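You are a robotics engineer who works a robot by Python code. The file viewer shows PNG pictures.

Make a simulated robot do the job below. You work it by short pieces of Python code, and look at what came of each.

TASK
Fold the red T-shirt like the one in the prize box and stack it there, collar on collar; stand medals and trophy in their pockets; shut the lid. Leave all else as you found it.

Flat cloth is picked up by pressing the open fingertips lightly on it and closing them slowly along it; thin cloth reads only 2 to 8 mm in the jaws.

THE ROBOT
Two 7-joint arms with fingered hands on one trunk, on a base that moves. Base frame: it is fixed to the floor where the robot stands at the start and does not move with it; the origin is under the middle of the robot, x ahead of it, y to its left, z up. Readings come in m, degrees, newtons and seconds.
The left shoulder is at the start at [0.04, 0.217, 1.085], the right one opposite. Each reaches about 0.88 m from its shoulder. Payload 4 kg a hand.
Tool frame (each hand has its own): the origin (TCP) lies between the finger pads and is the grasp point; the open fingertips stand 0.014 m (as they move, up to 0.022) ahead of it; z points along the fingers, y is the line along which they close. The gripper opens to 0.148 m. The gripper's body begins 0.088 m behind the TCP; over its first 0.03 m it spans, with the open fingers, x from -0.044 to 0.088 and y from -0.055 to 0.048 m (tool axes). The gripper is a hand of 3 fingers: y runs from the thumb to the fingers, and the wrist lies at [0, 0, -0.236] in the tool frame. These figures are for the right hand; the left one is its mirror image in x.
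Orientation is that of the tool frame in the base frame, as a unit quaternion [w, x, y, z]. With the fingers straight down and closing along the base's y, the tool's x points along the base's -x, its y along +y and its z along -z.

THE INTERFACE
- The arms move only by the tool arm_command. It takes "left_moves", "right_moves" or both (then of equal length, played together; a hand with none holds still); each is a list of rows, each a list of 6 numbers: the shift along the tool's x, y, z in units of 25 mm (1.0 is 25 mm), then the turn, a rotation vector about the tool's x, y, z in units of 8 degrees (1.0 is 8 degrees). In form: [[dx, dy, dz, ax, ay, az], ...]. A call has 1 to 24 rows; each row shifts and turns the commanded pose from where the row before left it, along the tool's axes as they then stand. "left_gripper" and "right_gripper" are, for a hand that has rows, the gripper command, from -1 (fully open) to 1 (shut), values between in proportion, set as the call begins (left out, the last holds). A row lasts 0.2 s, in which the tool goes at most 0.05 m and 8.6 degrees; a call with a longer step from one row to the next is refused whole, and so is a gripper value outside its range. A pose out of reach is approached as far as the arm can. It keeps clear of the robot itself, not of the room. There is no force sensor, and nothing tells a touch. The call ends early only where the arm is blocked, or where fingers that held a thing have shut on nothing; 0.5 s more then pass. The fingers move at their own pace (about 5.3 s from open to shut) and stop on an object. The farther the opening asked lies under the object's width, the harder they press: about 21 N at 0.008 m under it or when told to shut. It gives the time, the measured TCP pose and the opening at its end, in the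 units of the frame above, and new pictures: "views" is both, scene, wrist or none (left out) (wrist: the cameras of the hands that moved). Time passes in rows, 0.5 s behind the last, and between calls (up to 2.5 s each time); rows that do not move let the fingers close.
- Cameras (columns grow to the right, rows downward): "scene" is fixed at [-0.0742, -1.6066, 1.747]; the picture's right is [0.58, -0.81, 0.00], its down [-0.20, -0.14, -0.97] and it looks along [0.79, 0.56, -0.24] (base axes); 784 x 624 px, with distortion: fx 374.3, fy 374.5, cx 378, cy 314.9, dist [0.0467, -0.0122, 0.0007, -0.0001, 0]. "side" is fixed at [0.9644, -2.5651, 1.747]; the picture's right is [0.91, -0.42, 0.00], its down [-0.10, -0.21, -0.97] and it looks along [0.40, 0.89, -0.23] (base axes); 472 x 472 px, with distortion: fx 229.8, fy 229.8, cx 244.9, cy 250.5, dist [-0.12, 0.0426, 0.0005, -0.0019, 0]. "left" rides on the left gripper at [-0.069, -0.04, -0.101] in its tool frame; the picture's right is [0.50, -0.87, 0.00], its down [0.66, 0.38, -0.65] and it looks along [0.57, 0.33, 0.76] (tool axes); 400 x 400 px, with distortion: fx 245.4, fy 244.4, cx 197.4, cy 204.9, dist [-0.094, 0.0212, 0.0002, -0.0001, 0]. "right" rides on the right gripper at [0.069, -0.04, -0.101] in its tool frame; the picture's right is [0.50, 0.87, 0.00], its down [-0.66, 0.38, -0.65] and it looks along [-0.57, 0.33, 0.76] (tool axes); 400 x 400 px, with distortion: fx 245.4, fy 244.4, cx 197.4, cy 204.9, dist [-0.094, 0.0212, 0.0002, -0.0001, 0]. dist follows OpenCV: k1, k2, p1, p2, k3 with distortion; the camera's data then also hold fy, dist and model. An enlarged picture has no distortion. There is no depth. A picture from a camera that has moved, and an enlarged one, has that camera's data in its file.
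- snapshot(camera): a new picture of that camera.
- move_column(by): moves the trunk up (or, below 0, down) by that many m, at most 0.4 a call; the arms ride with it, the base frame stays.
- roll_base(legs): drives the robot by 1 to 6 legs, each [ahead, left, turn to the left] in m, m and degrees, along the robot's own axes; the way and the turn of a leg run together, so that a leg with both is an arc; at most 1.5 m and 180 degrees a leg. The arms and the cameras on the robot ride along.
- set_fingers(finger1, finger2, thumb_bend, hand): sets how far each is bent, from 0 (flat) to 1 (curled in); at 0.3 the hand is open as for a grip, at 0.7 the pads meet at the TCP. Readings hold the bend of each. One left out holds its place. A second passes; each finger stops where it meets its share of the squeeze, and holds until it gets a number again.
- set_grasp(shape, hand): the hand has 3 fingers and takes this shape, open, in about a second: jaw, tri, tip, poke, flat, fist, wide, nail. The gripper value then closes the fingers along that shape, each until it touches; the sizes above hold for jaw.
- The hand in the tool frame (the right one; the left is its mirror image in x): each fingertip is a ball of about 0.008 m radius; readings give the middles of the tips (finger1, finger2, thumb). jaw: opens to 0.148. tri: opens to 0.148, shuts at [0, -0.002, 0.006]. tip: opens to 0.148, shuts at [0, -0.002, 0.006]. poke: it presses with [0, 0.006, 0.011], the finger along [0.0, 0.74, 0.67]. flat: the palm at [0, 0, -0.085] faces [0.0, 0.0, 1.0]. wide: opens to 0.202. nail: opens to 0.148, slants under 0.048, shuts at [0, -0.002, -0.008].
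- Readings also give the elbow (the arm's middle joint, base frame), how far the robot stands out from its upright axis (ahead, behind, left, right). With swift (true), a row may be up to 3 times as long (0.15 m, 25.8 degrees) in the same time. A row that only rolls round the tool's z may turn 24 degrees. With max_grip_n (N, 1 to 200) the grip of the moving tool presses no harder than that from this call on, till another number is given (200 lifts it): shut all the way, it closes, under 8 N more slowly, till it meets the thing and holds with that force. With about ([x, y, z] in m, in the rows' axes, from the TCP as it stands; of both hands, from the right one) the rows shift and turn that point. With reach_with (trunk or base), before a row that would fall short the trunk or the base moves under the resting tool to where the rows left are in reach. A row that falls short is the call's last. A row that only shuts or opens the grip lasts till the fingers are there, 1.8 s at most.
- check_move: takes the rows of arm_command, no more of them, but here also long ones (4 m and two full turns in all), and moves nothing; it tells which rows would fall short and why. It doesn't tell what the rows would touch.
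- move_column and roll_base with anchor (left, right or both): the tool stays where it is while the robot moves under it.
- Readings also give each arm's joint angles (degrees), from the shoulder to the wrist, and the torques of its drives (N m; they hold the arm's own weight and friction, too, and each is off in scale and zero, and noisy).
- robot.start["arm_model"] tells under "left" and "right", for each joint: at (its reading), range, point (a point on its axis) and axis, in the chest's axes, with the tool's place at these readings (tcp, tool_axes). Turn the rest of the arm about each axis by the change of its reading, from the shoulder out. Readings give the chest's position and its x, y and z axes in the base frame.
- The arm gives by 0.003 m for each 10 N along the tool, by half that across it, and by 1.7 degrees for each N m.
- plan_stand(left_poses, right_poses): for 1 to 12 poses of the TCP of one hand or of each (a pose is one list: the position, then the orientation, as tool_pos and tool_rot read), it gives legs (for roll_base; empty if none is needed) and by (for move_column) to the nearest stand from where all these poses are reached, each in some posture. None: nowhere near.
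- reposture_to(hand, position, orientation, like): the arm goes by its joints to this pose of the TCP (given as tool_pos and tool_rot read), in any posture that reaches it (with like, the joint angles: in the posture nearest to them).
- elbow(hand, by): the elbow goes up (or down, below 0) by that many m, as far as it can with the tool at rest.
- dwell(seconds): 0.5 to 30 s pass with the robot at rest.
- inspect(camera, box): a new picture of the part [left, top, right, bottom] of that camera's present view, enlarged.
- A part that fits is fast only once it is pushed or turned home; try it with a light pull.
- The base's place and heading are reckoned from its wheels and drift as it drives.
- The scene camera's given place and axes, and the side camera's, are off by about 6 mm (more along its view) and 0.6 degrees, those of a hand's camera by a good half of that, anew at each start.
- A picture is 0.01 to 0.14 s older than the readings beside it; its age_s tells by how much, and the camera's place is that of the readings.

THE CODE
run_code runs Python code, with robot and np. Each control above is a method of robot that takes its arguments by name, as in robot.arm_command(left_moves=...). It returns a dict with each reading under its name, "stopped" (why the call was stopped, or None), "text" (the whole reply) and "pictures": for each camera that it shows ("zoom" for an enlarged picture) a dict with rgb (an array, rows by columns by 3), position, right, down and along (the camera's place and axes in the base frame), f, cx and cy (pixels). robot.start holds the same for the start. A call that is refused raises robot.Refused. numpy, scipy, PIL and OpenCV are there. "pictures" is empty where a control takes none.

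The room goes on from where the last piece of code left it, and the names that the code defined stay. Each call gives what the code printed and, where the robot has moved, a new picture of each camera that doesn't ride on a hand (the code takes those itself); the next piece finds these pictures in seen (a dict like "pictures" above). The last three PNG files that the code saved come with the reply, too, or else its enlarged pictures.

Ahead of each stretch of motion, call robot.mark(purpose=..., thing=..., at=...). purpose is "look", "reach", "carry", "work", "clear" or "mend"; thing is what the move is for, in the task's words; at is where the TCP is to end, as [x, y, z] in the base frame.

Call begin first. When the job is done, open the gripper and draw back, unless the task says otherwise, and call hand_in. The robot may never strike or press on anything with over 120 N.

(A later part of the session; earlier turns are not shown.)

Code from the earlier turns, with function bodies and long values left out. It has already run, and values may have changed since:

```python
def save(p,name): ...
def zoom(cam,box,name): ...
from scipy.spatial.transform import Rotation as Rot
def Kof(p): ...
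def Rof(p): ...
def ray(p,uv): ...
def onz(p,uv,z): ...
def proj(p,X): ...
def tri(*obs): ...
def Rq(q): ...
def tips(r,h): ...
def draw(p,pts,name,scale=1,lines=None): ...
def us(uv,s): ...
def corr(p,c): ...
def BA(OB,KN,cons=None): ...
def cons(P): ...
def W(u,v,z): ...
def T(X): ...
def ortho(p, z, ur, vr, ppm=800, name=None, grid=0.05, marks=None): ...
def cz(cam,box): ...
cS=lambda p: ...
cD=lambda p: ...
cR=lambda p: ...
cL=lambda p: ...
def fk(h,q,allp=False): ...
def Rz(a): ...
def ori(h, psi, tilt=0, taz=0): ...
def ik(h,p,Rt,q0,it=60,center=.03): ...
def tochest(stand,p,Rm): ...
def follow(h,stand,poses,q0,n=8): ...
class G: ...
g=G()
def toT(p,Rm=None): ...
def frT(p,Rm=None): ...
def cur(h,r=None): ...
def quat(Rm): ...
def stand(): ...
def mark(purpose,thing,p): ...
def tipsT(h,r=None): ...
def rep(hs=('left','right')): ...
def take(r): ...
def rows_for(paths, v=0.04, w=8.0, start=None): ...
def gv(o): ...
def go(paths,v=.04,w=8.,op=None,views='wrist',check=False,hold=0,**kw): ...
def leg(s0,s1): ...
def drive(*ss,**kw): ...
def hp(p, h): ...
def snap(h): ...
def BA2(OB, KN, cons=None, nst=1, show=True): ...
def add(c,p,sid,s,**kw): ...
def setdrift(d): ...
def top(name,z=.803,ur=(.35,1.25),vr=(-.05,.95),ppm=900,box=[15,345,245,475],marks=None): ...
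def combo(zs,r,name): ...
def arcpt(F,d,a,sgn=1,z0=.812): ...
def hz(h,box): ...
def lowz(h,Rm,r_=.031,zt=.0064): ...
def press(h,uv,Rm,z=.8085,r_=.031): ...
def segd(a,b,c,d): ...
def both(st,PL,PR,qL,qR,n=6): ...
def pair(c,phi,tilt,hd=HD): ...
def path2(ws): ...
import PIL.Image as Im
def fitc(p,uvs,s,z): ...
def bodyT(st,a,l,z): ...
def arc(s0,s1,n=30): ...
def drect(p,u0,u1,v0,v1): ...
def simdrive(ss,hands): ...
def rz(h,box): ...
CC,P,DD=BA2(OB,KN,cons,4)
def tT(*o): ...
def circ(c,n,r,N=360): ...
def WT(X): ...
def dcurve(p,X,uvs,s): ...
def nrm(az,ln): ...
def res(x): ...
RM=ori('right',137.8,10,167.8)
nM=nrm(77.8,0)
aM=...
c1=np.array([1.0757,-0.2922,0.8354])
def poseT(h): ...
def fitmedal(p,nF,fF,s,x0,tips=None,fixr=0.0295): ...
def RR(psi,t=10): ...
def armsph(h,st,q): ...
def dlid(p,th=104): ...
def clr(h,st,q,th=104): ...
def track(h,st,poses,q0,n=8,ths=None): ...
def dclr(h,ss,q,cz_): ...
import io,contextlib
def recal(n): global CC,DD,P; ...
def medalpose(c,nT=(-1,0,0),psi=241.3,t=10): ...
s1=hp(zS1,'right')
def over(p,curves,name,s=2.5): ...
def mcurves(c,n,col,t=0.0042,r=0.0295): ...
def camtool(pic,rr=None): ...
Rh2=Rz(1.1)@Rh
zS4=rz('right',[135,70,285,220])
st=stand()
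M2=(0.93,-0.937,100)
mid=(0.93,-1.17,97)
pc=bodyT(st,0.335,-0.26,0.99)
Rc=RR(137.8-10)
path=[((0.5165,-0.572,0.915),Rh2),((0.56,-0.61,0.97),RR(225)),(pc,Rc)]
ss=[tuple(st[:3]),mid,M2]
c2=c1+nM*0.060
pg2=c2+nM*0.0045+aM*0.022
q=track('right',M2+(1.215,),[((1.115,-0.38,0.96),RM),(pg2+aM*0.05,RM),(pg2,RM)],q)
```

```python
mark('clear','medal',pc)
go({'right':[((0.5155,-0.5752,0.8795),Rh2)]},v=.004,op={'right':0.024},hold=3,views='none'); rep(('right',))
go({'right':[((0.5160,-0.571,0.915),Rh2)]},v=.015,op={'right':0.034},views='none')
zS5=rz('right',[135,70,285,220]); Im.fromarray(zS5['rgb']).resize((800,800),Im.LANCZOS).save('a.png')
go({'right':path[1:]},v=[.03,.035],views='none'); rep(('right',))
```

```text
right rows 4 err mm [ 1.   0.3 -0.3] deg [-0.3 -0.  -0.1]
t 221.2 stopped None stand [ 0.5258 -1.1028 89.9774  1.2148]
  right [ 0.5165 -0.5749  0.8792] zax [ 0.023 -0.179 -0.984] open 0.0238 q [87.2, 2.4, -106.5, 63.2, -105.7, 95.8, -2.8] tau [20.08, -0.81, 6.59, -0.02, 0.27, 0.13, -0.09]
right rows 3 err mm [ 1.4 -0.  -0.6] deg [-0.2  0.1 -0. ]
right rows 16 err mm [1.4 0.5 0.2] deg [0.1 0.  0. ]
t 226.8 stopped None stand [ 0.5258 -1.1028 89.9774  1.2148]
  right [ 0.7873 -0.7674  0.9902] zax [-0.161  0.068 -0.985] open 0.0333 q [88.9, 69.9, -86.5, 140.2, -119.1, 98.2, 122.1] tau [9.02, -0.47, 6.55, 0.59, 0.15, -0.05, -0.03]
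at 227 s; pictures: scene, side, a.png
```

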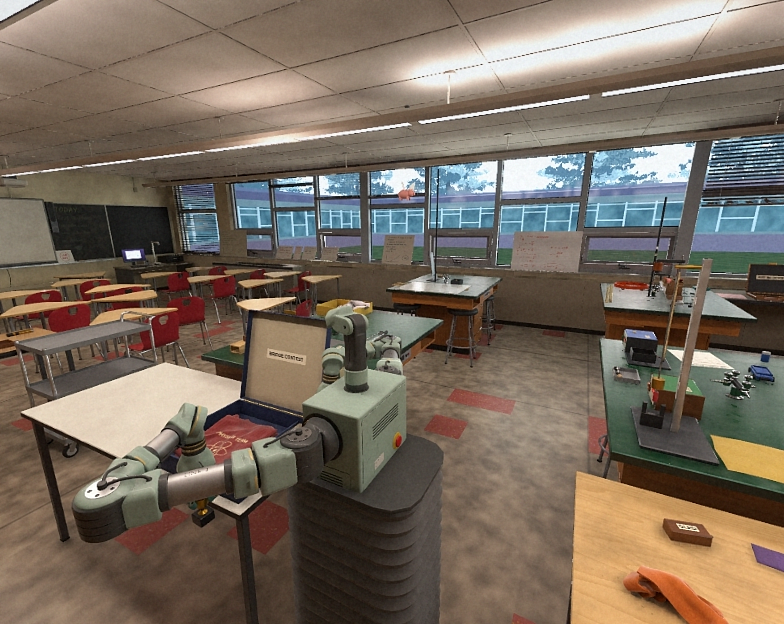

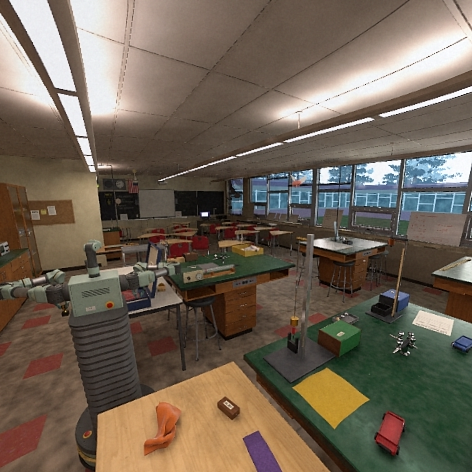

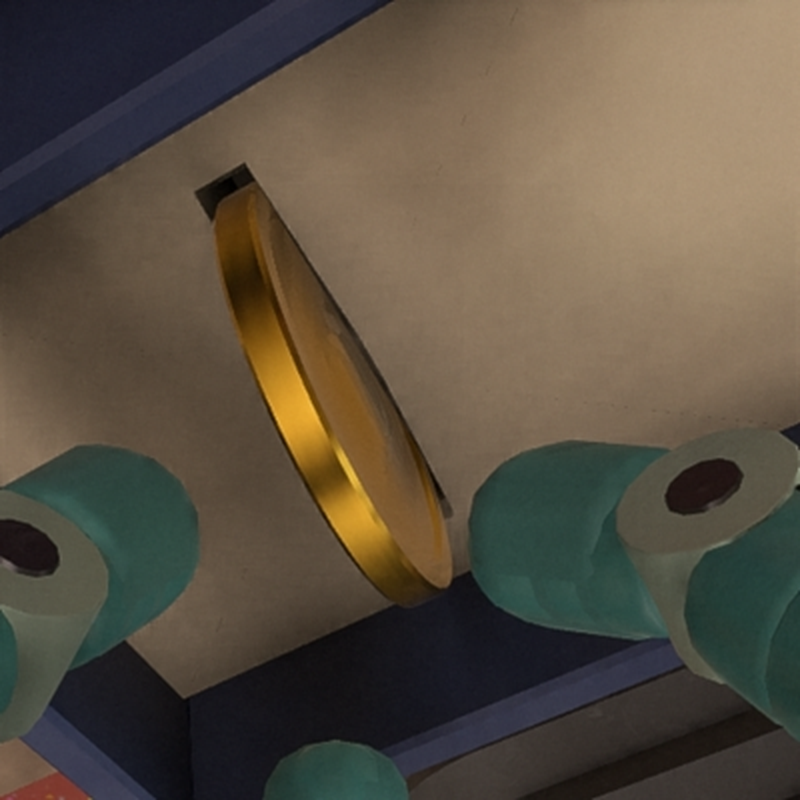

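```python
mark('reach','medal',(1.13,-0.565,0.99))
drive((0.93,-1.15,98))
sL9=snap('left'); sR9=snap('right')
def showb(sl,sr,ks=['tNR','tFR','bNR','bNL','bFL','bFR','bNRb','bFRb','pFL','pNL','BFL','AFL']):
    for p,h,n in ((sl,'left','a.png'),(sr,'right','b.png')):
        Im.fromarray(p['rgb']).resize((960,960),Im.LANCZOS).save(n)
        q=hp(p,h); o={k:(proj(q,P[k])[0]*2.4).round().tolist() for k in ks}
        print(h,{k:v for k,v in o.items() if 0<v[0]<960 and 0<v[1]<960})
showb(sL9,sR9)
```

```text
t 229.6 stopped None stand [ 0.9276 -1.1487 97.5774  1.2148]
  left [ 0.6232 -0.8049  0.9981] zax [ 0.004 -0.001 -1.   ] open 0.0353 q [89.2, 57.4, -84.5, 129.2, -125.5, 115.1, 132.6] tau [16.55, -1.12, 6.75, 1.91, 0.0, 0.38, -0.01]
  right [ 1.1388 -0.7846  0.9907] zax [-0.167  0.045 -0.985] open 0.0333 q [88.9, 69.9, -86.5, 140.2, -119.0, 98.2, 122.0] tau [9.09, 0.2, 6.16, 0.15, 0.26, -0.16, -0.07]
left {'tNR': [849.0, 374.0], 'bNR': [853.0, 527.0], 'bNL': [765.0, 834.0], 'bFL': [378.0, 865.0], 'bFR': [126.0, 636.0], 'bNRb': [793.0, 437.0], 'bFRb': [174.0, 546.0], 'pFL': [369.0, 640.0], 'pNL': [431.0, 632.0], 'BFL': [549.0, 623.0], 'AFL': [711.0, 598.0]}
right {'tNR': [783.0, 648.0], 'tFR': [206.0, 261.0], 'bNR': [770.0, 718.0], 'bNL': [479.0, 812.0], 'bFL': [214.0, 775.0], 'bFR': [539.0, 613.0], 'bNRb': [746.0, 655.0], 'bFRb': [523.0, 521.0], 'pFL': [564.0, 659.0], 'pNL': [592.0, 670.0], 'BFL': [629.0, 690.0], 'AFL': [677.0, 708.0]}
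at 230 s; pictures: scene, side, a.png, b.png
```

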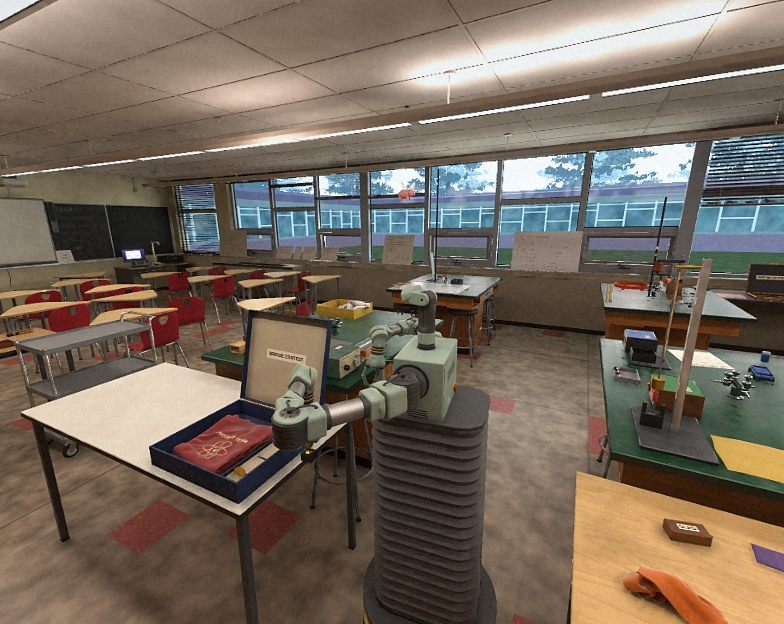

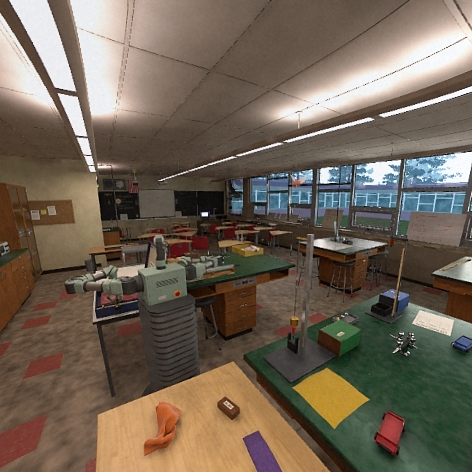

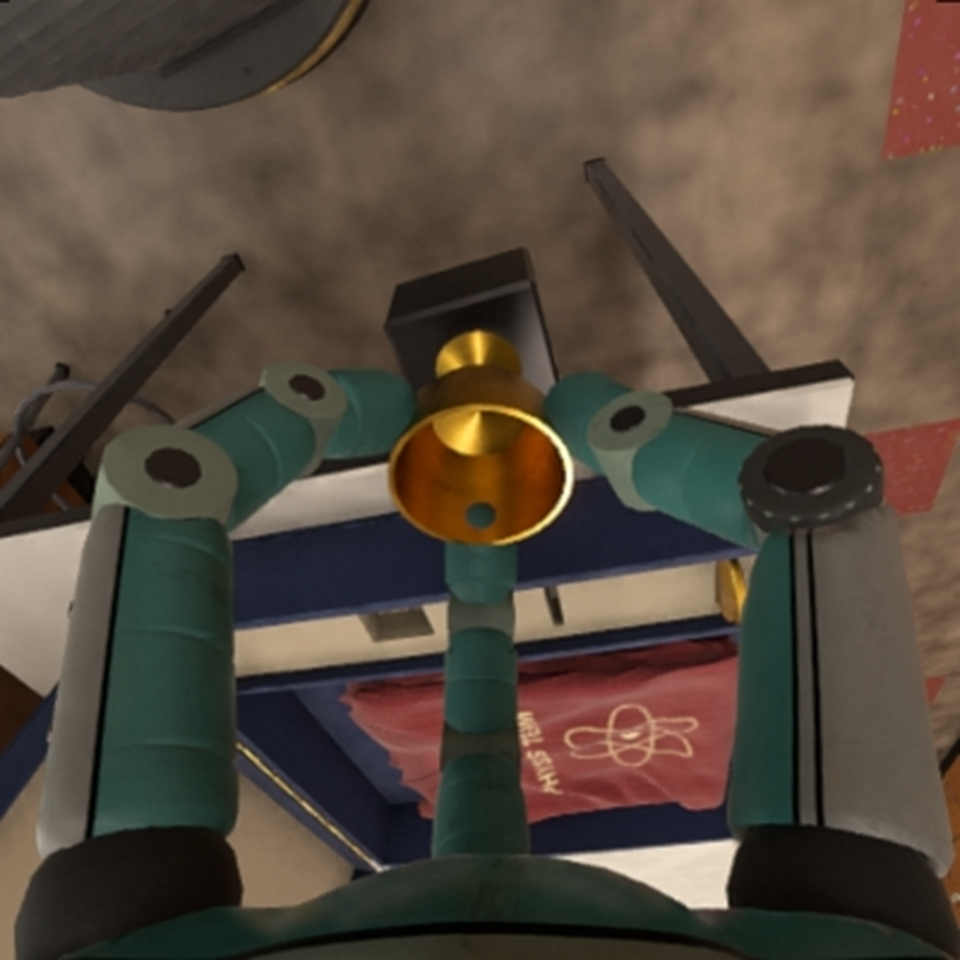

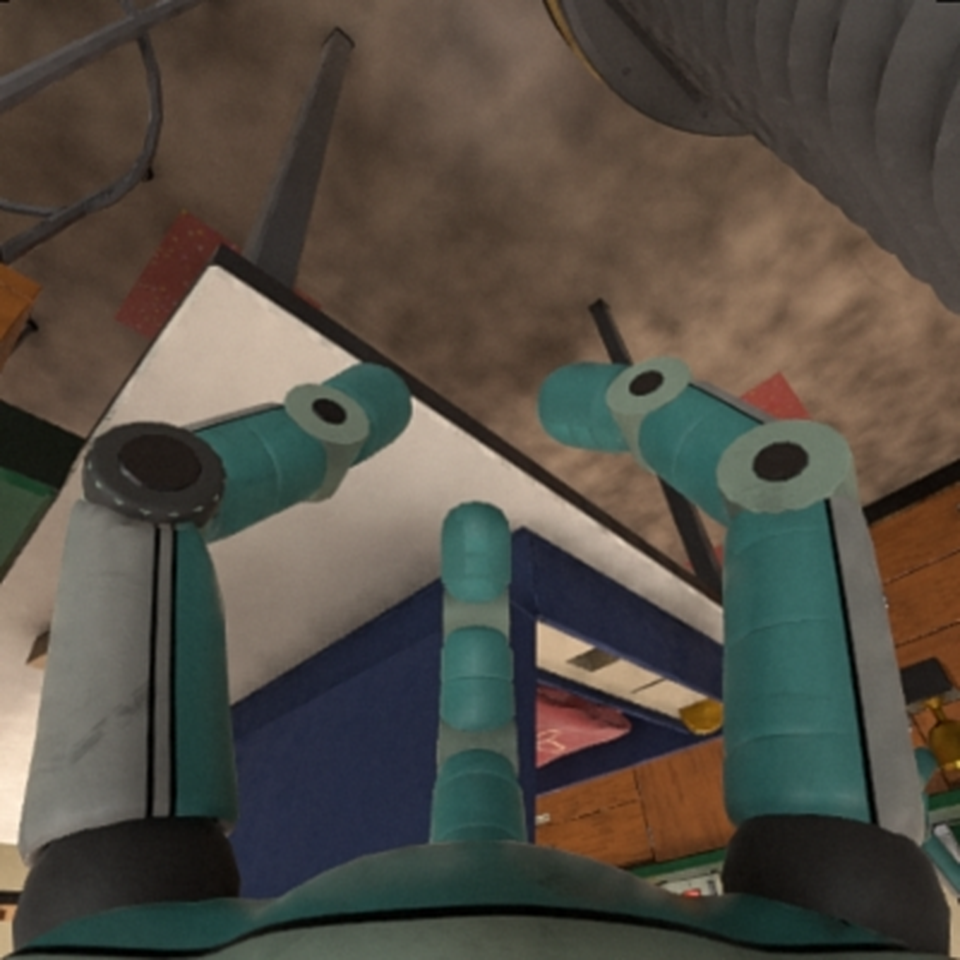

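```python
add('L',sL9,6,2.4,tNR=(854,377),pFL=(373,642),pNL=(435,633))
add('R',sR9,6,2.4,tFR=(212,264),bFRb=(525,526),pFL=(566,661))
recal(6)
st=stand(); M2=(0.93,-0.937,100); dclr('right',[tuple(st[:3]),M2],g.r['right_joint angles'],1.215)
drive(M2)
sL10=snap('left'); sR10=snap('right'); showb(sL10,sR10)
```

```text
cost 31.141600401573243 big: []
stand [ 0.9318 -1.1494 97.7672  1.2148] drift [-0.0458 -0.0407] 2.97
   drive right [(np.float64(0.073), 'fore')]
t 232.2 stopped None stand [ 0.9301 -0.9422 99.5672  1.2148]
  left [ 0.6133 -0.6062  0.9994] zax [ 0.001  0.002 -1.   ] open 0.0353 q [89.3, 57.4, -84.4, 129.4, -125.5, 115.1, 132.6] tau [15.9, -0.93, 6.15, 1.22, -0.07, 0.25, -0.15]
  right [ 1.1277 -0.5651  0.9906] zax [-0.172  0.04  -0.984] open 0.0333 q [88.9, 70.0, -86.4, 140.3, -119.0, 98.2, 122.1] tau [9.57, -0.51, 6.37, -0.02, 0.2, -0.07, -0.11]
left {'bNR': [911.0, 126.0], 'bNL': [754.0, 761.0], 'bFL': [275.0, 798.0], 'bNRb': [806.0, 95.0], 'pFL': [206.0, 409.0], 'pNL': [290.0, 392.0], 'BFL': [458.0, 378.0], 'AFL': [690.0, 337.0]}
right {'tNR': [938.0, 580.0], 'bNR': [939.0, 654.0], 'bNL': [565.0, 778.0], 'bFL': [294.0, 717.0], 'bFR': [828.0, 450.0], 'bNRb': [899.0, 587.0], 'bFRb': [766.0, 356.0], 'pFL': [764.0, 558.0], 'pNL': [783.0, 577.0], 'BFL': [802.0, 611.0], 'AFL': [833.0, 642.0]}
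at 232 s; pictures: scene, side, a.png, b.png
```

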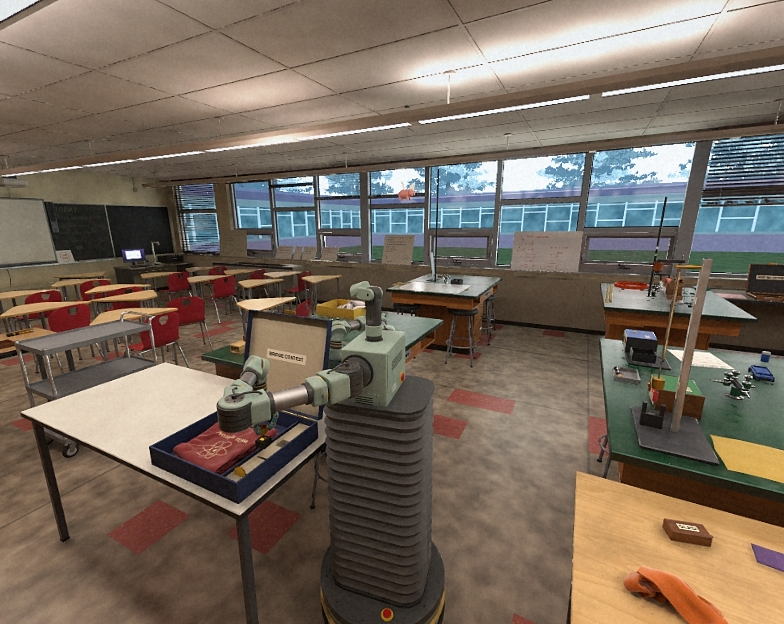

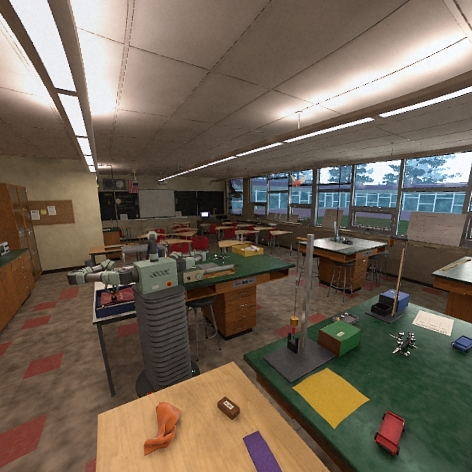

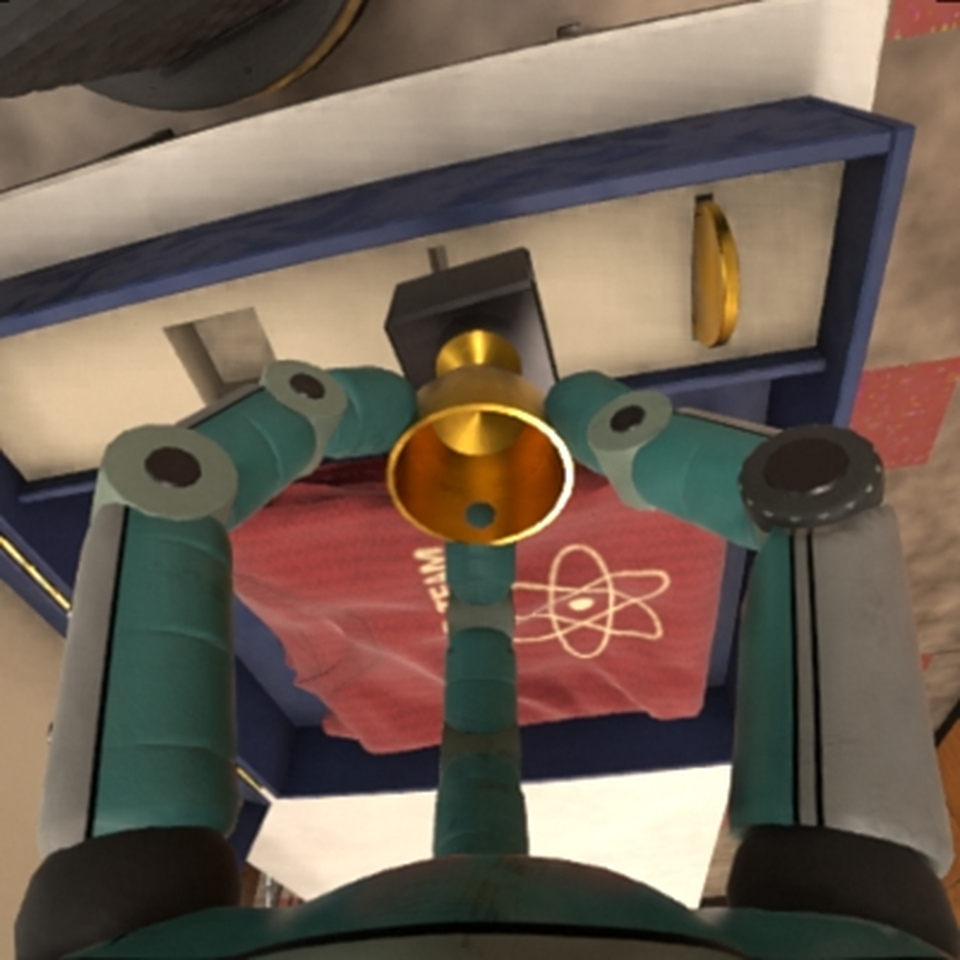

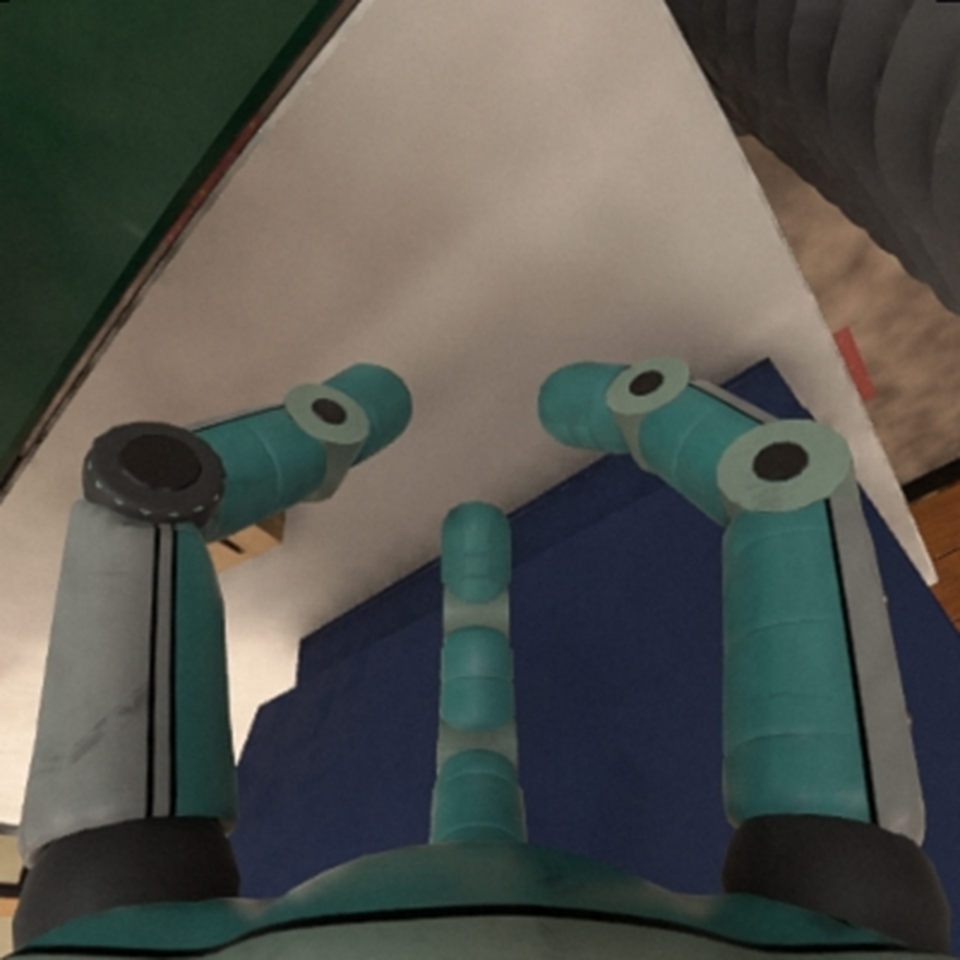

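```python
add('L',sL10,7,2.4,bNR=(914,126),bNRb=(808,96),bFL=(273,799),AFL=(693,340))
add('R',sR10,7,2.4,tNR=(938,583),bFRb=(768,357))
recal(7)
pg2=c2+nM*0.0045+aM*0.021
path=[((1.118,-0.39,0.96),RM),(pg2+aM*0.05,RM)]
track('right',stand(),path+[(pg2,RM)],g.r['right_joint angles'])
s=io.StringIO()
with contextlib.redirect_stdout(s): go({'right':path+[(pg2,RM)]},v=[.04,.03,.02],check=True)
print(s.getvalue())
if 'every row is in reach' in s.getvalue():
    mark('reach','medal',pg2+aM*0.05)
    go({'right':path},v=[.04,.03],hold=1,views='none'); rep(('right',))
    sR11=snap('right'); Im.fromarray(sR11['rgb']).resize((960,960),Im.LANCZOS).save('b.png')
    zM6=rz('right',[130,70,270,210]); Im.fromarray(zM6['rgb']).resize((1000,1000),Im.LANCZOS).save('a.png'); print(camtool(zM6))
```

```text
cost 32.35109560604291 big: []
stand [ 0.9324 -0.9411 99.7978  1.2148] drift [-0.0468 -0.0437] 3.2
   right [ 1.118 -0.39   0.96 ] [  88.   53.  -91.   98. -116.   93.   99.] err 0.000 lid (np.float64(0.072), 'fore')
   right [ 1.101 -0.232  0.905] [  85.   24.  -98.   34. -101.   90.   63.] err 0.000 lid (np.float64(0.069), 'fore')
   right [ 1.093 -0.23   0.856] [  79.   18.  -96.   21. -101.   87.   57.] err 0.000 lid (np.float64(0.068), 'up')
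14 rows: every row is in reach
right fingertips at the last pose, as now bent (base frame): [[1.153, -0.123, 0.85], [1.136, -0.084, 0.854], [1.178, -0.09, 0.846]]

right rows 12 err mm [-0.3  1.4 -0.6] deg [0.1 0.  0.3]
t 235.2 stopped None stand [ 0.9324 -0.9412 99.7978  1.2151]
  right [ 1.1011 -0.2303  0.9047] zax [-0.17   0.038 -0.985] open 0.0333 q [83.2, 28.9, -91.0, 42.9, -109.9, 91.5, 67.2] tau [20.62, -0.21, 5.86, 0.07, 0.22, -0.06, -0.03]
(array([ 0.0698, -0.042 , -0.1013]), array([-0.5649,  0.3284,  0.757 ]), array([ 0.5015,  0.8652, -0.0011]))
at 235 s; pictures: scene, side, b.png, a.png
```

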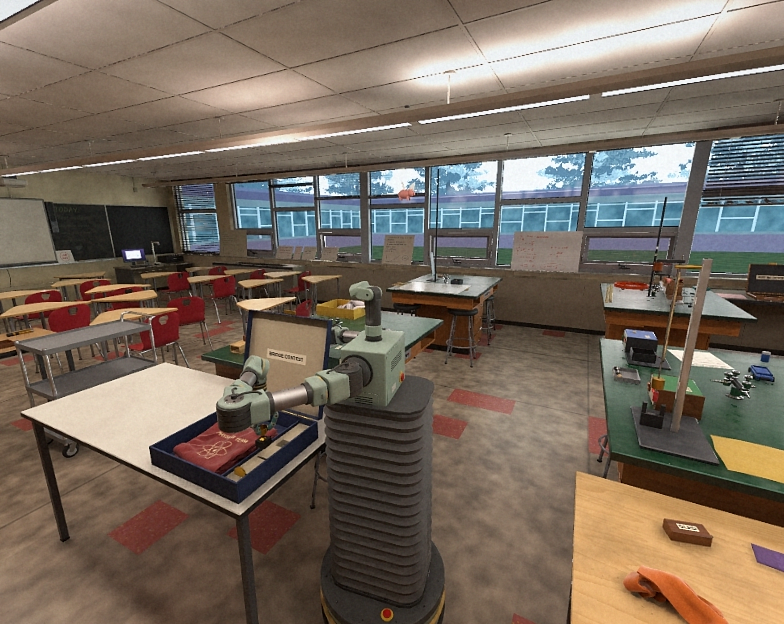

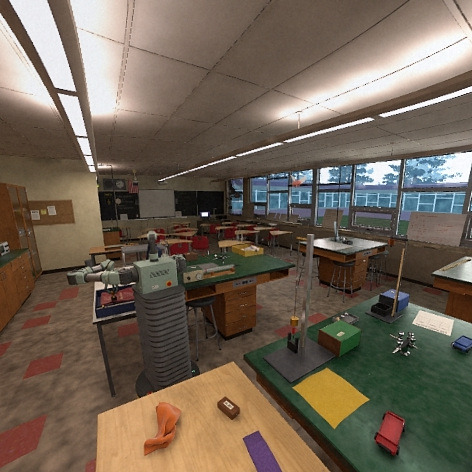

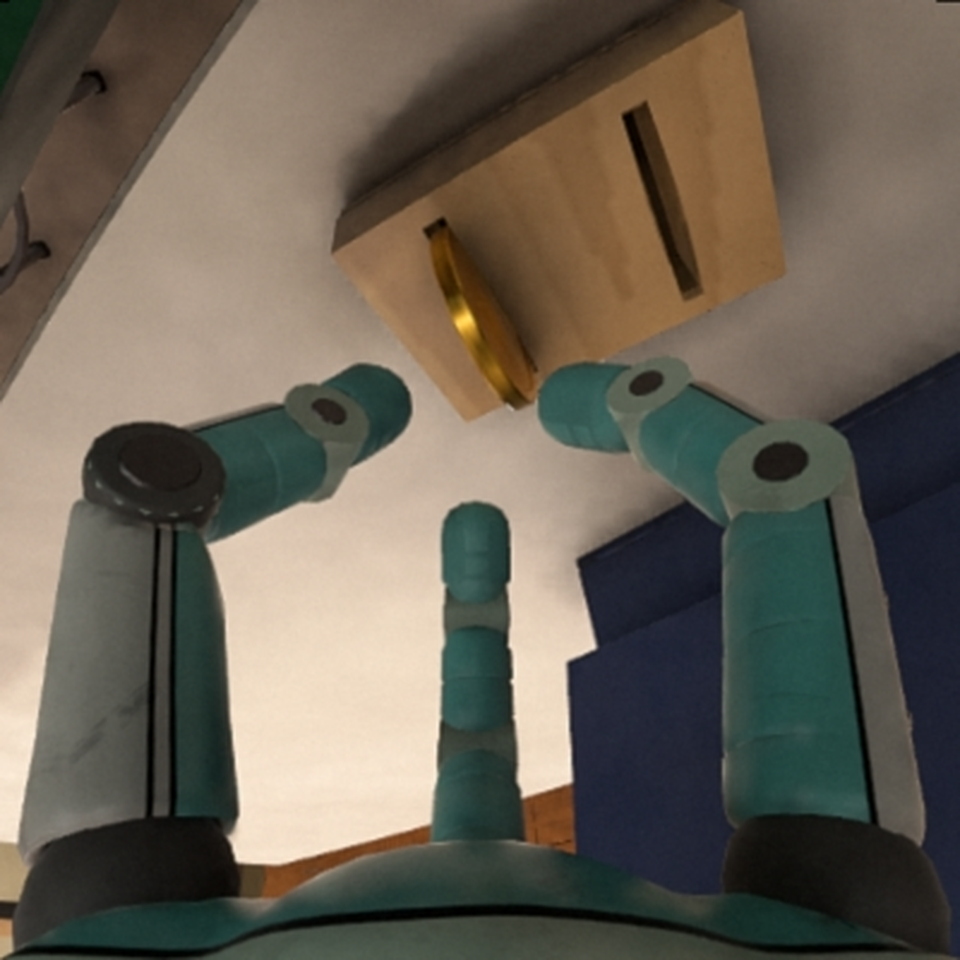

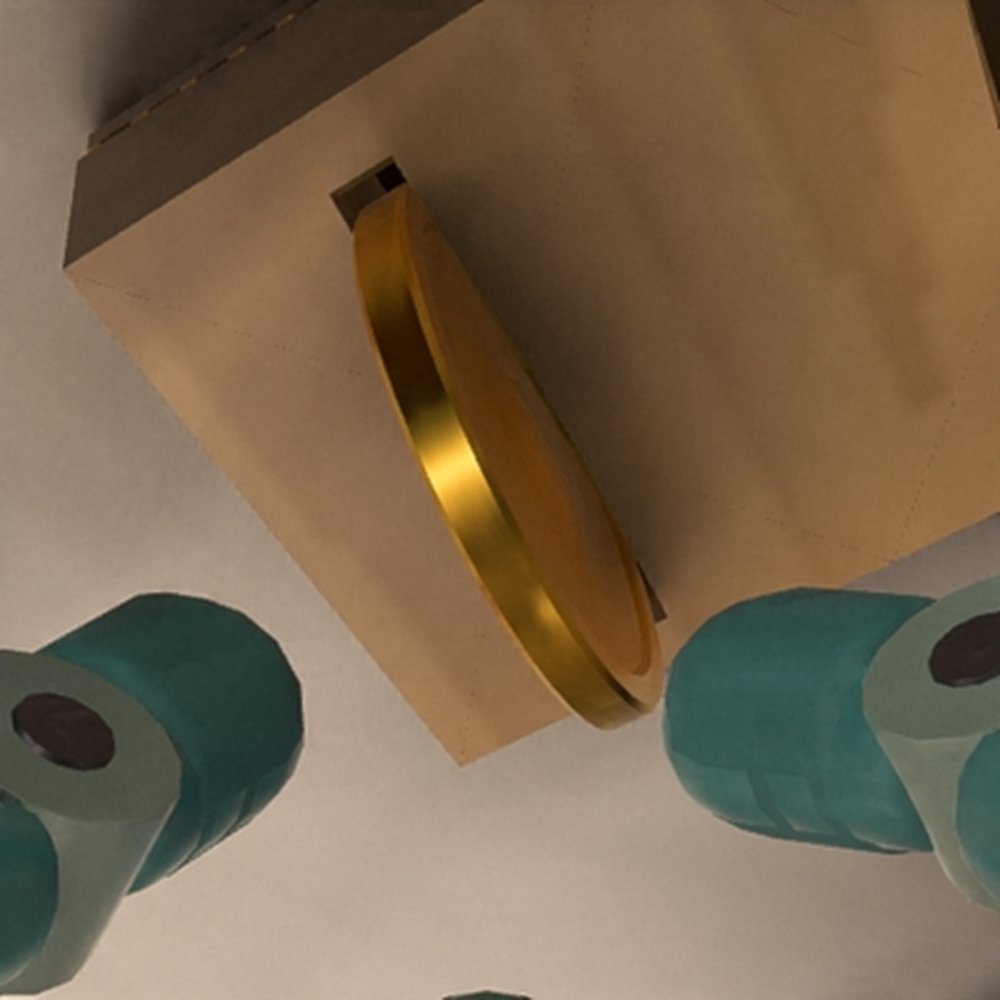

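```python
def hpc(pic,h='right'):
    # corrected picture, shifted so that the camera sits at its nominal place on the told tool
    q=dict(pic); rr=g.r; qq=rr[h+'_tool_rot']; Rm=Rot.from_quat([qq[1],qq[2],qq[3],qq[0]]).as_matrix()
    q['position']=np.array(rr[h+'_tool_pos'])+Rm@np.array([0.069 if h=='right' else -0.069,-0.04,-0.101])
    return hp(q,h)
m6=hpc(zM6)
sl=np.array([T(onz(m6,us(uv,2.5),0.829)) for uv in [(331,195),(393,156),(666,618),(64,268),(463,766)]]); print(sl.round(4))
sc2=(sl[0]+sl[2])/2; print(sc2, np.degrees(np.arctan2(*(sl[1]-sl[2])[[1,0]])))
nF2=[(405,188),(402,240),(420,320),(455,410),(500,510),(550,605),(600,678),(640,710),(662,690),(655,630),(635,565)]
fF2=[(356,230),(360,300),(385,380),(425,475),(475,580),(525,665),(575,715)]
f=fitmedal(m6,nF2,fF2,2.5,[*c2,77.8,0,0.0295,0.0045]); print(f.x.round(4),f.fun.round(1), (f.x[:3]-sc2)@nM)
```

```text
[[ 1.1203 -0.2371  0.829 ]
 [ 1.1188 -0.2441  0.829 ]
 [ 1.055  -0.2293  0.829 ]
 [ 1.1335 -0.213   0.829 ]
 [ 1.0548 -0.1954  0.829 ]]
[ 1.0876 -0.2332  0.829 ] -12.996044817300575
[ 1.0884 -0.2334  0.8367 77.3417 -1.8821  0.0295  0.0051] [ 0.1 -0.1  0.5 -0.4 -0.4  0.3  0.5 -0.4  0.4  0.3 -0.4 -0.3  0.6 -0.1 -0.9  0.   1.3 -0.6  0. ] 3.411547869368368e-05
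at 235 s; pictures: none, as the robot has not moved
```

```python
c2=np.array([1.088,-0.2333,0.8358]); RM2=RR(138.4)
pg2=c2+nM*0.0043+aM*0.0215; print(pg2)
mark('reach','medal',pg2)
go({'right':[(pg2+aM*0.02,RM2),(pg2,RM2)]},v=[.016,.01],views='none'); rep(('right',)); d=(tipsT('right')-c2)@nM; print(d)
if abs((cur('right')[0]-c2)@nM-0.0045)<0.0016:
    go({'right':[(pg2,RM2)]},op={'right':0.0},hold=5,views='none'); rep(('right',)); print((tipsT('right')-c2)@nM)
zM7=rz('right',[130,110,270,250]); Im.fromarray(zM7['rgb']).resize((800,800),Im.LANCZOS).save('a.png')
```

```text
[ 1.0926 -0.2299  0.857 ]
right rows 4 err mm [-0.5  1.2 -1. ] deg [-0.1 -0.1  0.1]
t 237.1 stopped None stand [ 0.9324 -0.9412 99.7978  1.2151]
  right [ 1.0921 -0.2287  0.856 ] zax [-0.169  0.033 -0.985] open 0.0333 q [78.5, 24.8, -90.0, 35.5, -108.9, 87.2, 64.7] tau [21.26, 1.17, 4.76, 0.68, 0.28, -0.02, 0.0]
[-0.019   0.0176  0.0184]
right rows 6 err mm [-0.   0.7 -0.7] deg [-0.1 -0.1  0.1]
t 239.9 stopped None stand [ 0.9324 -0.9412 99.7978  1.2151]
  right [ 1.0926 -0.2292  0.8563] zax [-0.169  0.033 -0.985] open 0.0053 q [78.5, 25.1, -90.0, 36.0, -108.9, 87.1, 64.9] tau [21.85, 0.79, 5.23, 0.69, 0.31, -0.03, -0.08]
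[-0.0086  0.008   0.0079]
at 240 s; pictures: scene, side, a.png
```

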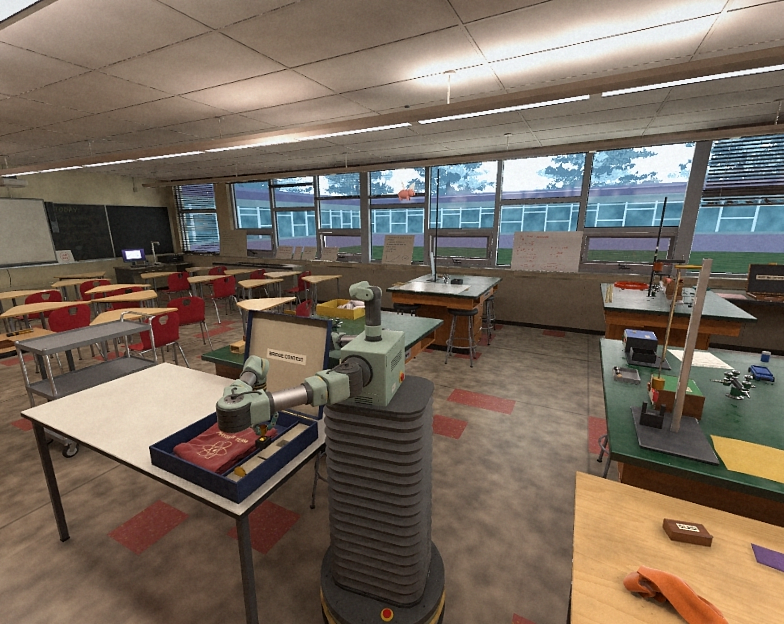

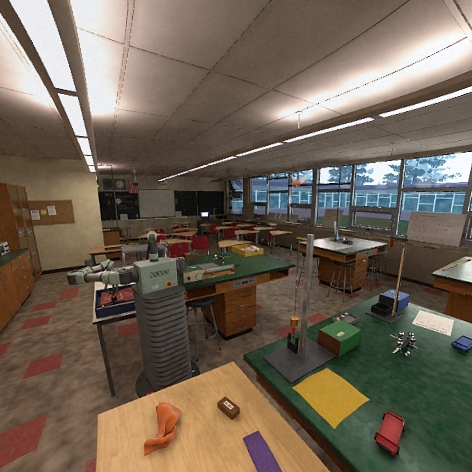

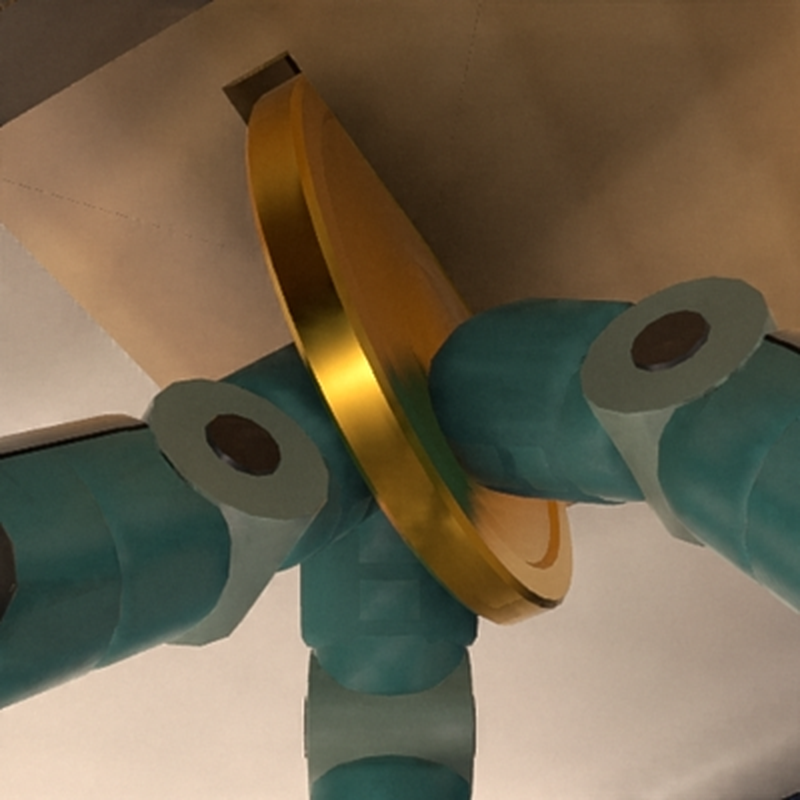

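```python
t1=cz('scene',[262,292,322,340]); Im.fromarray(t1['rgb']).save('a.png')
t2=cz('scene',[232,296,352,392]); Im.fromarray(t2['rgb']).save('b.png')
print([ (k,proj(t1,W(*x))[0].round()) for k,x in dict(mid=(1.011,-0.3915,1.315),out=(1.05,-0.3915,1.305)).items()])
```

```text
[('mid', array([305., 308.])), ('out', array([379., 311.]))]
at 240 s; pictures: a.png, b.png
```

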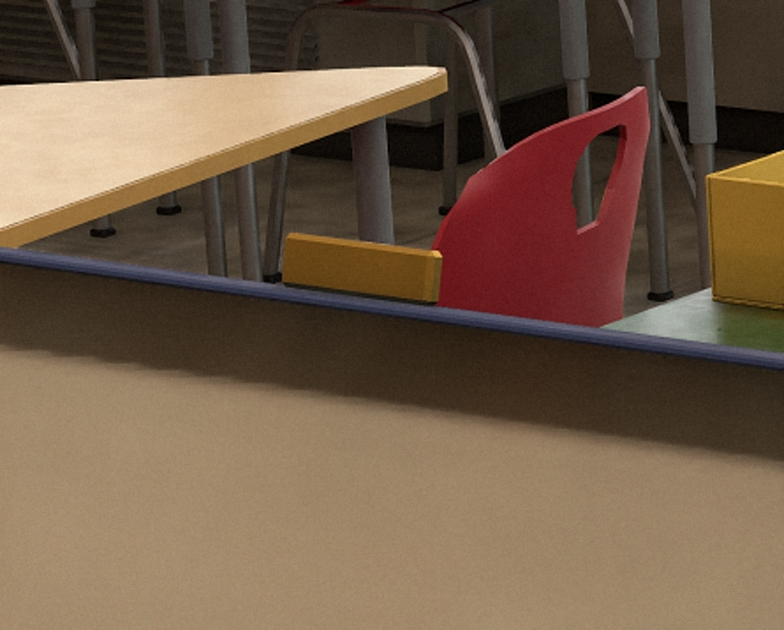

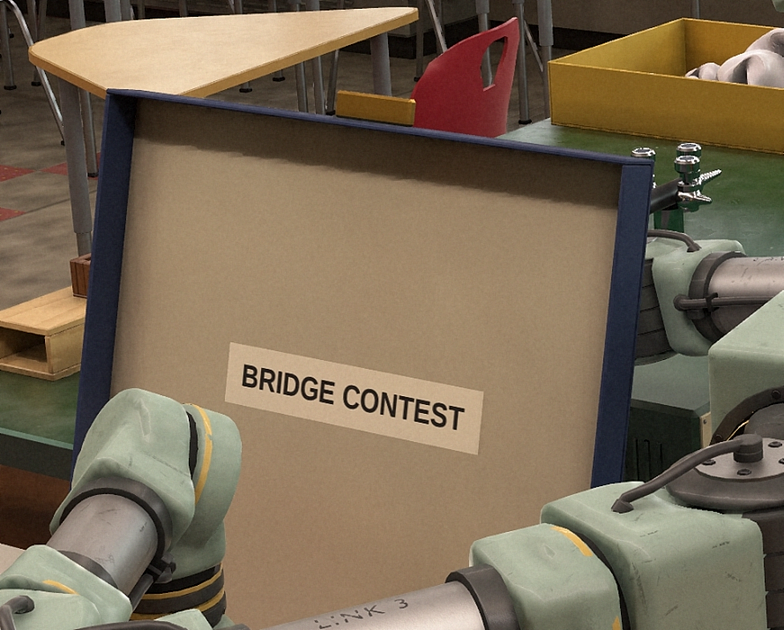

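```python
ps=cz('side',[0,0,472,472]); c=proj(ps,W(1.03,-0.39,1.32))[0]; print(c)
t3=cz('side',[140,222,190,272]); Im.fromarray(t3['rgb']).resize((944,944),Im.LANCZOS).save('a.png')
print([ (k,(proj(t3,W(*x))[0]*2).round()) for k,x in dict(mid=(1.011,-0.3915,1.315),out=(1.05,-0.3915,1.305),R=(1.011,-0.632,1.315)).items()])
def onv(p,uv,v):
    a=T(onz(p,uv,1.0)); b=T(np.array(p['position'])); t=(v-b[1])/(a[1]-b[1]); return b+t*(a-b)
for vv in (-0.35,-0.356,-0.36): print(onv(t1,(290,234),vv).round(4),onv(t1,(283,285),vv).round(4),onv(t1,(434,252),-0.783-vv).round(4),onv(t1,(428,301),-0.783-vv).round(4),onv(t1,(442,255),-0.783-vv).round(4))
```

```text
[159.5111 246.1589]
[('mid', array([251., 447.])), ('out', array([330., 458.])), ('R', array([352., 533.]))]
[ 1.0511 -0.35    1.3293] [ 1.0455 -0.35    1.3113] [ 1.0336 -0.433   1.335 ] [ 1.0287 -0.433   1.3181] [ 1.0377 -0.433   1.333 ]
[ 1.0446 -0.356   1.3313] [ 1.039  -0.356   1.3134] [ 1.0405 -0.427   1.3329] [ 1.0356 -0.427   1.3159] [ 1.0447 -0.427   1.3309]
[ 1.0402 -0.36    1.3327] [ 1.0347 -0.36    1.3147] [ 1.0451 -0.423   1.3315] [ 1.0402 -0.423   1.3144] [ 1.0493 -0.423   1.3295]
at 240 s; pictures: a.png
```

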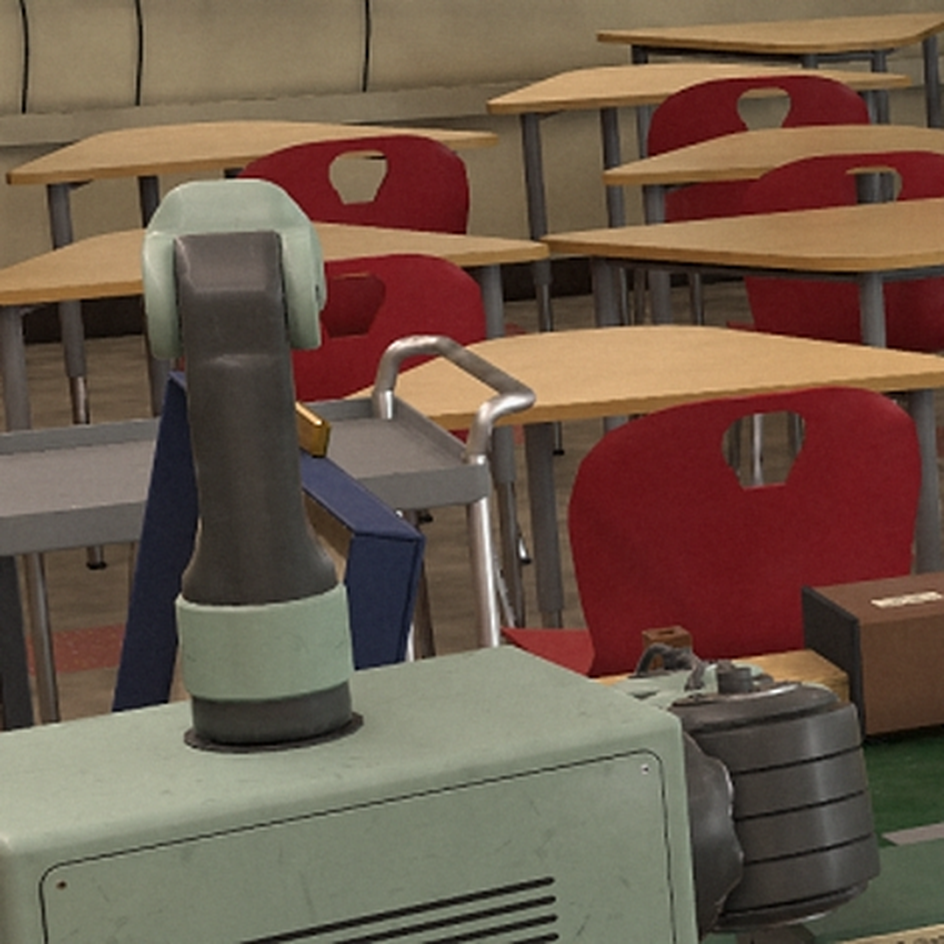

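```python
print([ (j['range']) for j in robot.start['arm_model']['right']['joints']] if 'joints' in robot.start['arm_model']['right'] else robot.start['arm_model']['right'].keys())
def lidpose(th,s=0.36,t=0.02,vv=-0.615,k=0,beta=0,gam=0,h='right'):
    a=np.radians(th); d=np.array([-np.cos(a),0,np.sin(a)]); m=np.array([np.sin(a),0,np.cos(a)])
    p=np.array([0.904,vv,0.884])+s*d+t*m
    z=np.array([0,1.,0]); y=-m; x=np.cross(y,z); Rm=np.c_[x,y,z]       # thumb on the outer face
    Rm=Rot.from_rotvec(m*np.radians(beta)).as_matrix()@Rot.from_rotvec(d*np.radians(gam)).as_matrix()@Rm@Rot.from_rotvec([0,0,np.radians(120*k)]).as_matrix()
    return p,Rm
def selfclr(h,st,q):
    o=9
    for p,r,n in armsph(h,(0,0,0,0),q):
        if n=='up': continue
        dcol=np.linalg.norm([max(p[0]-0.228,0),max(abs(p[1])-0.165,0),max(p[2]+0.125,0)])
        dch=np.linalg.norm([max(p[0]-0.13,0),max(abs(p[1])-0.15,0),max(p[2]-0.12,0)])
        o=min(o,dcol-r,dch-r)
    return o
def trace(h,st,poses,q0,n=3):
    q=np.array(q0,float); t,Ro=fk(h,q); w=0; wa=0; Q=[]; sc=9
    for k,(p,Rm) in enumerate(poses):
        p2,R2=tochest(st,p,Rm); rv=Rot.from_matrix(R2@Ro.T).as_rotvec(); nn=10 if k==0 else n
        for s in np.linspace(0,1,nn+1)[1:]:
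            q,e,a,el=ik(h,t+(p2-t)*s,Rot.from_rotvec(rv*s).as_matrix()@Ro,q,it=12)
        w=max(w,e); wa=max(wa,a); sc=min(sc,selfclr(h,st,q)); t,Ro=p2,R2; Q.append(q.round())
    return w,wa,sc,np.array(Q)
qB=[90,5,-105,65,-105,98,-3]
for st_ in [(0.66,-1.12,90,1.215),(0.62,-1.22,90,1.215),(0.62,-1.27,90,1.215),(0.55,-1.2,70,1.215),(0.62,-1.22,90,1.05)]:
    for k in (0,1,-1):
        w,wa,sc,Q=trace('right',st_,[lidpose(th,k=k) for th in (104,85,65,45,25,5)],qB)
        print(st_,k,'err %.3f %.1f self %.3f'%(w,wa,sc),Q[0],Q[2],Q[-1])
```

```text
dict_keys(['at', 'range', 'point', 'axis', 'slides', 'tcp', 'tool_axes'])
(0.66, -1.12, 90, 1.215) 0 err 0.168 42.3 self 0.023 [  23.   58.    2.  144. -164.   83.  127.] [ 143.    1. -144.  144. -164.  119.  172.] [  95.  -23. -147.   97. -164.  130.  132.]
(0.66, -1.12, 90, 1.215) 1 err 0.167 40.8 self 0.024 [ 153.   71. -147.  144. -164.   86.  -50.] [ 152.  -23. -147.  144. -164.  102.  -14.] [  95.  -23. -147.   97. -164.  130. -107.]
(0.66, -1.12, 90, 1.215) -1 err 0.168 43.0 self 0.024 [  89.   84.  -83.  144. -164.   77.   50.] [ 152.  -23. -147.  144. -164.  103.  105.] [  95.  -23. -147.   97. -164.  130.   13.]
(0.62, -1.22, 90, 1.215) 0 err 0.127 34.0 self 0.067 [  34.   51.   -5.  121. -164.   66.  119.] [ 138.   15. -147.  137. -164.  102.  172.] [  94.  -23. -147.   86. -164.  109.  136.]
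(0.62, -1.22, 90, 1.215) 1 err 0.140 35.7 self 0.057 [ 126.   74. -128.  127. -164.   58.  -51.] [ 142.    0. -147.  134. -164.   95.  -37.] [  94.  -23. -147.   86. -164.  109. -104.]
(0.62, -1.22, 90, 1.215) -1 err 0.128 34.1 self 0.056 [  64.   75.  -56.  123. -164.   56.   44.] [ 141.    3. -147.  134. -164.   97.   78.] [  94.  -23. -147.   86. -164.  109.   16.]
(0.62, -1.27, 90, 1.215) 0 err 0.131 32.1 self 0.096 [  41.   47.  -12.  111. -164.   61.  118.] [ 133.   17. -146.  126. -164.   93.  172.] [  91.  -23. -147.   75. -164.   99.  134.]
(0.62, -1.27, 90, 1.215) 1 err 0.130 35.0 self 0.096 [ 124.   66. -131.  118. -164.   56.  -43.] [ 137.    4. -147.  122. -164.   87.  -41.] [  91.  -23. -147.   75. -164.   99. -106.]
(0.62, -1.27, 90, 1.215) -1 err 0.115 32.0 self 0.096 [  62.   66.  -51.  112. -164.   51.   36.] [ 136.    7. -147.  123. -164.   88.   75.] [  91.  -23. -147.   75. -164.   99.   14.]
(0.55, -1.2, 70, 1.215) 0 err 0.205 52.6 self 0.065 [  55.   39.  -30.  101. -157.   48.  114.] [ 108.   28. -107.  128. -164.   88.  145.] [  95.  -23. -147.   91. -164.  112.  141.]
(0.55, -1.2, 70, 1.215) 1 err 0.204 52.9 self 0.066 [ 102.   54. -105.  106. -164.   38.  -45.] [ 125.   17. -130.  128. -164.   88.  -68.] [  95.  -23. -147.   91. -164.  112.  -99.]
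(0.55, -1.2, 70, 1.215) -1 err 0.204 52.8 self 0.065 [  66.   49.  -52.  101. -163.   38.   20.] [ 117.   23. -119.  128. -164.   88.   39.] [  95.  -23. -147.   91. -164.  112.   21.]
(0.62, -1.22, 90, 1.05) 0 err 0.049 15.3 self 0.092 [  84.   65.  -45.  112. -158.   70.  130.] [ 137.   35. -117.  121. -164.   87.  145.] [ 122.  -23. -147.  103. -164.  101.  137.]
(0.62, -1.22, 90, 1.05) 1 err 0.048 15.3 self 0.092 [ 121.   71.  -94.  112. -156.   55.  -88.] [ 143.   32. -125.  121. -164.   82.  -86.] [ 122.  -23. -147.  103. -164.  101. -102.]
(0.62, -1.22, 90, 1.05) -1 err 0.048 15.3 self 0.092 [ 103.   70.  -71.  112. -156.   61.   23.] [ 141.   33. -123.  121. -164.   83.   31.] [ 122.  -23. -147.  103. -164.  101.   18.]
at 240 s; pictures: none, as the robot has not moved
```

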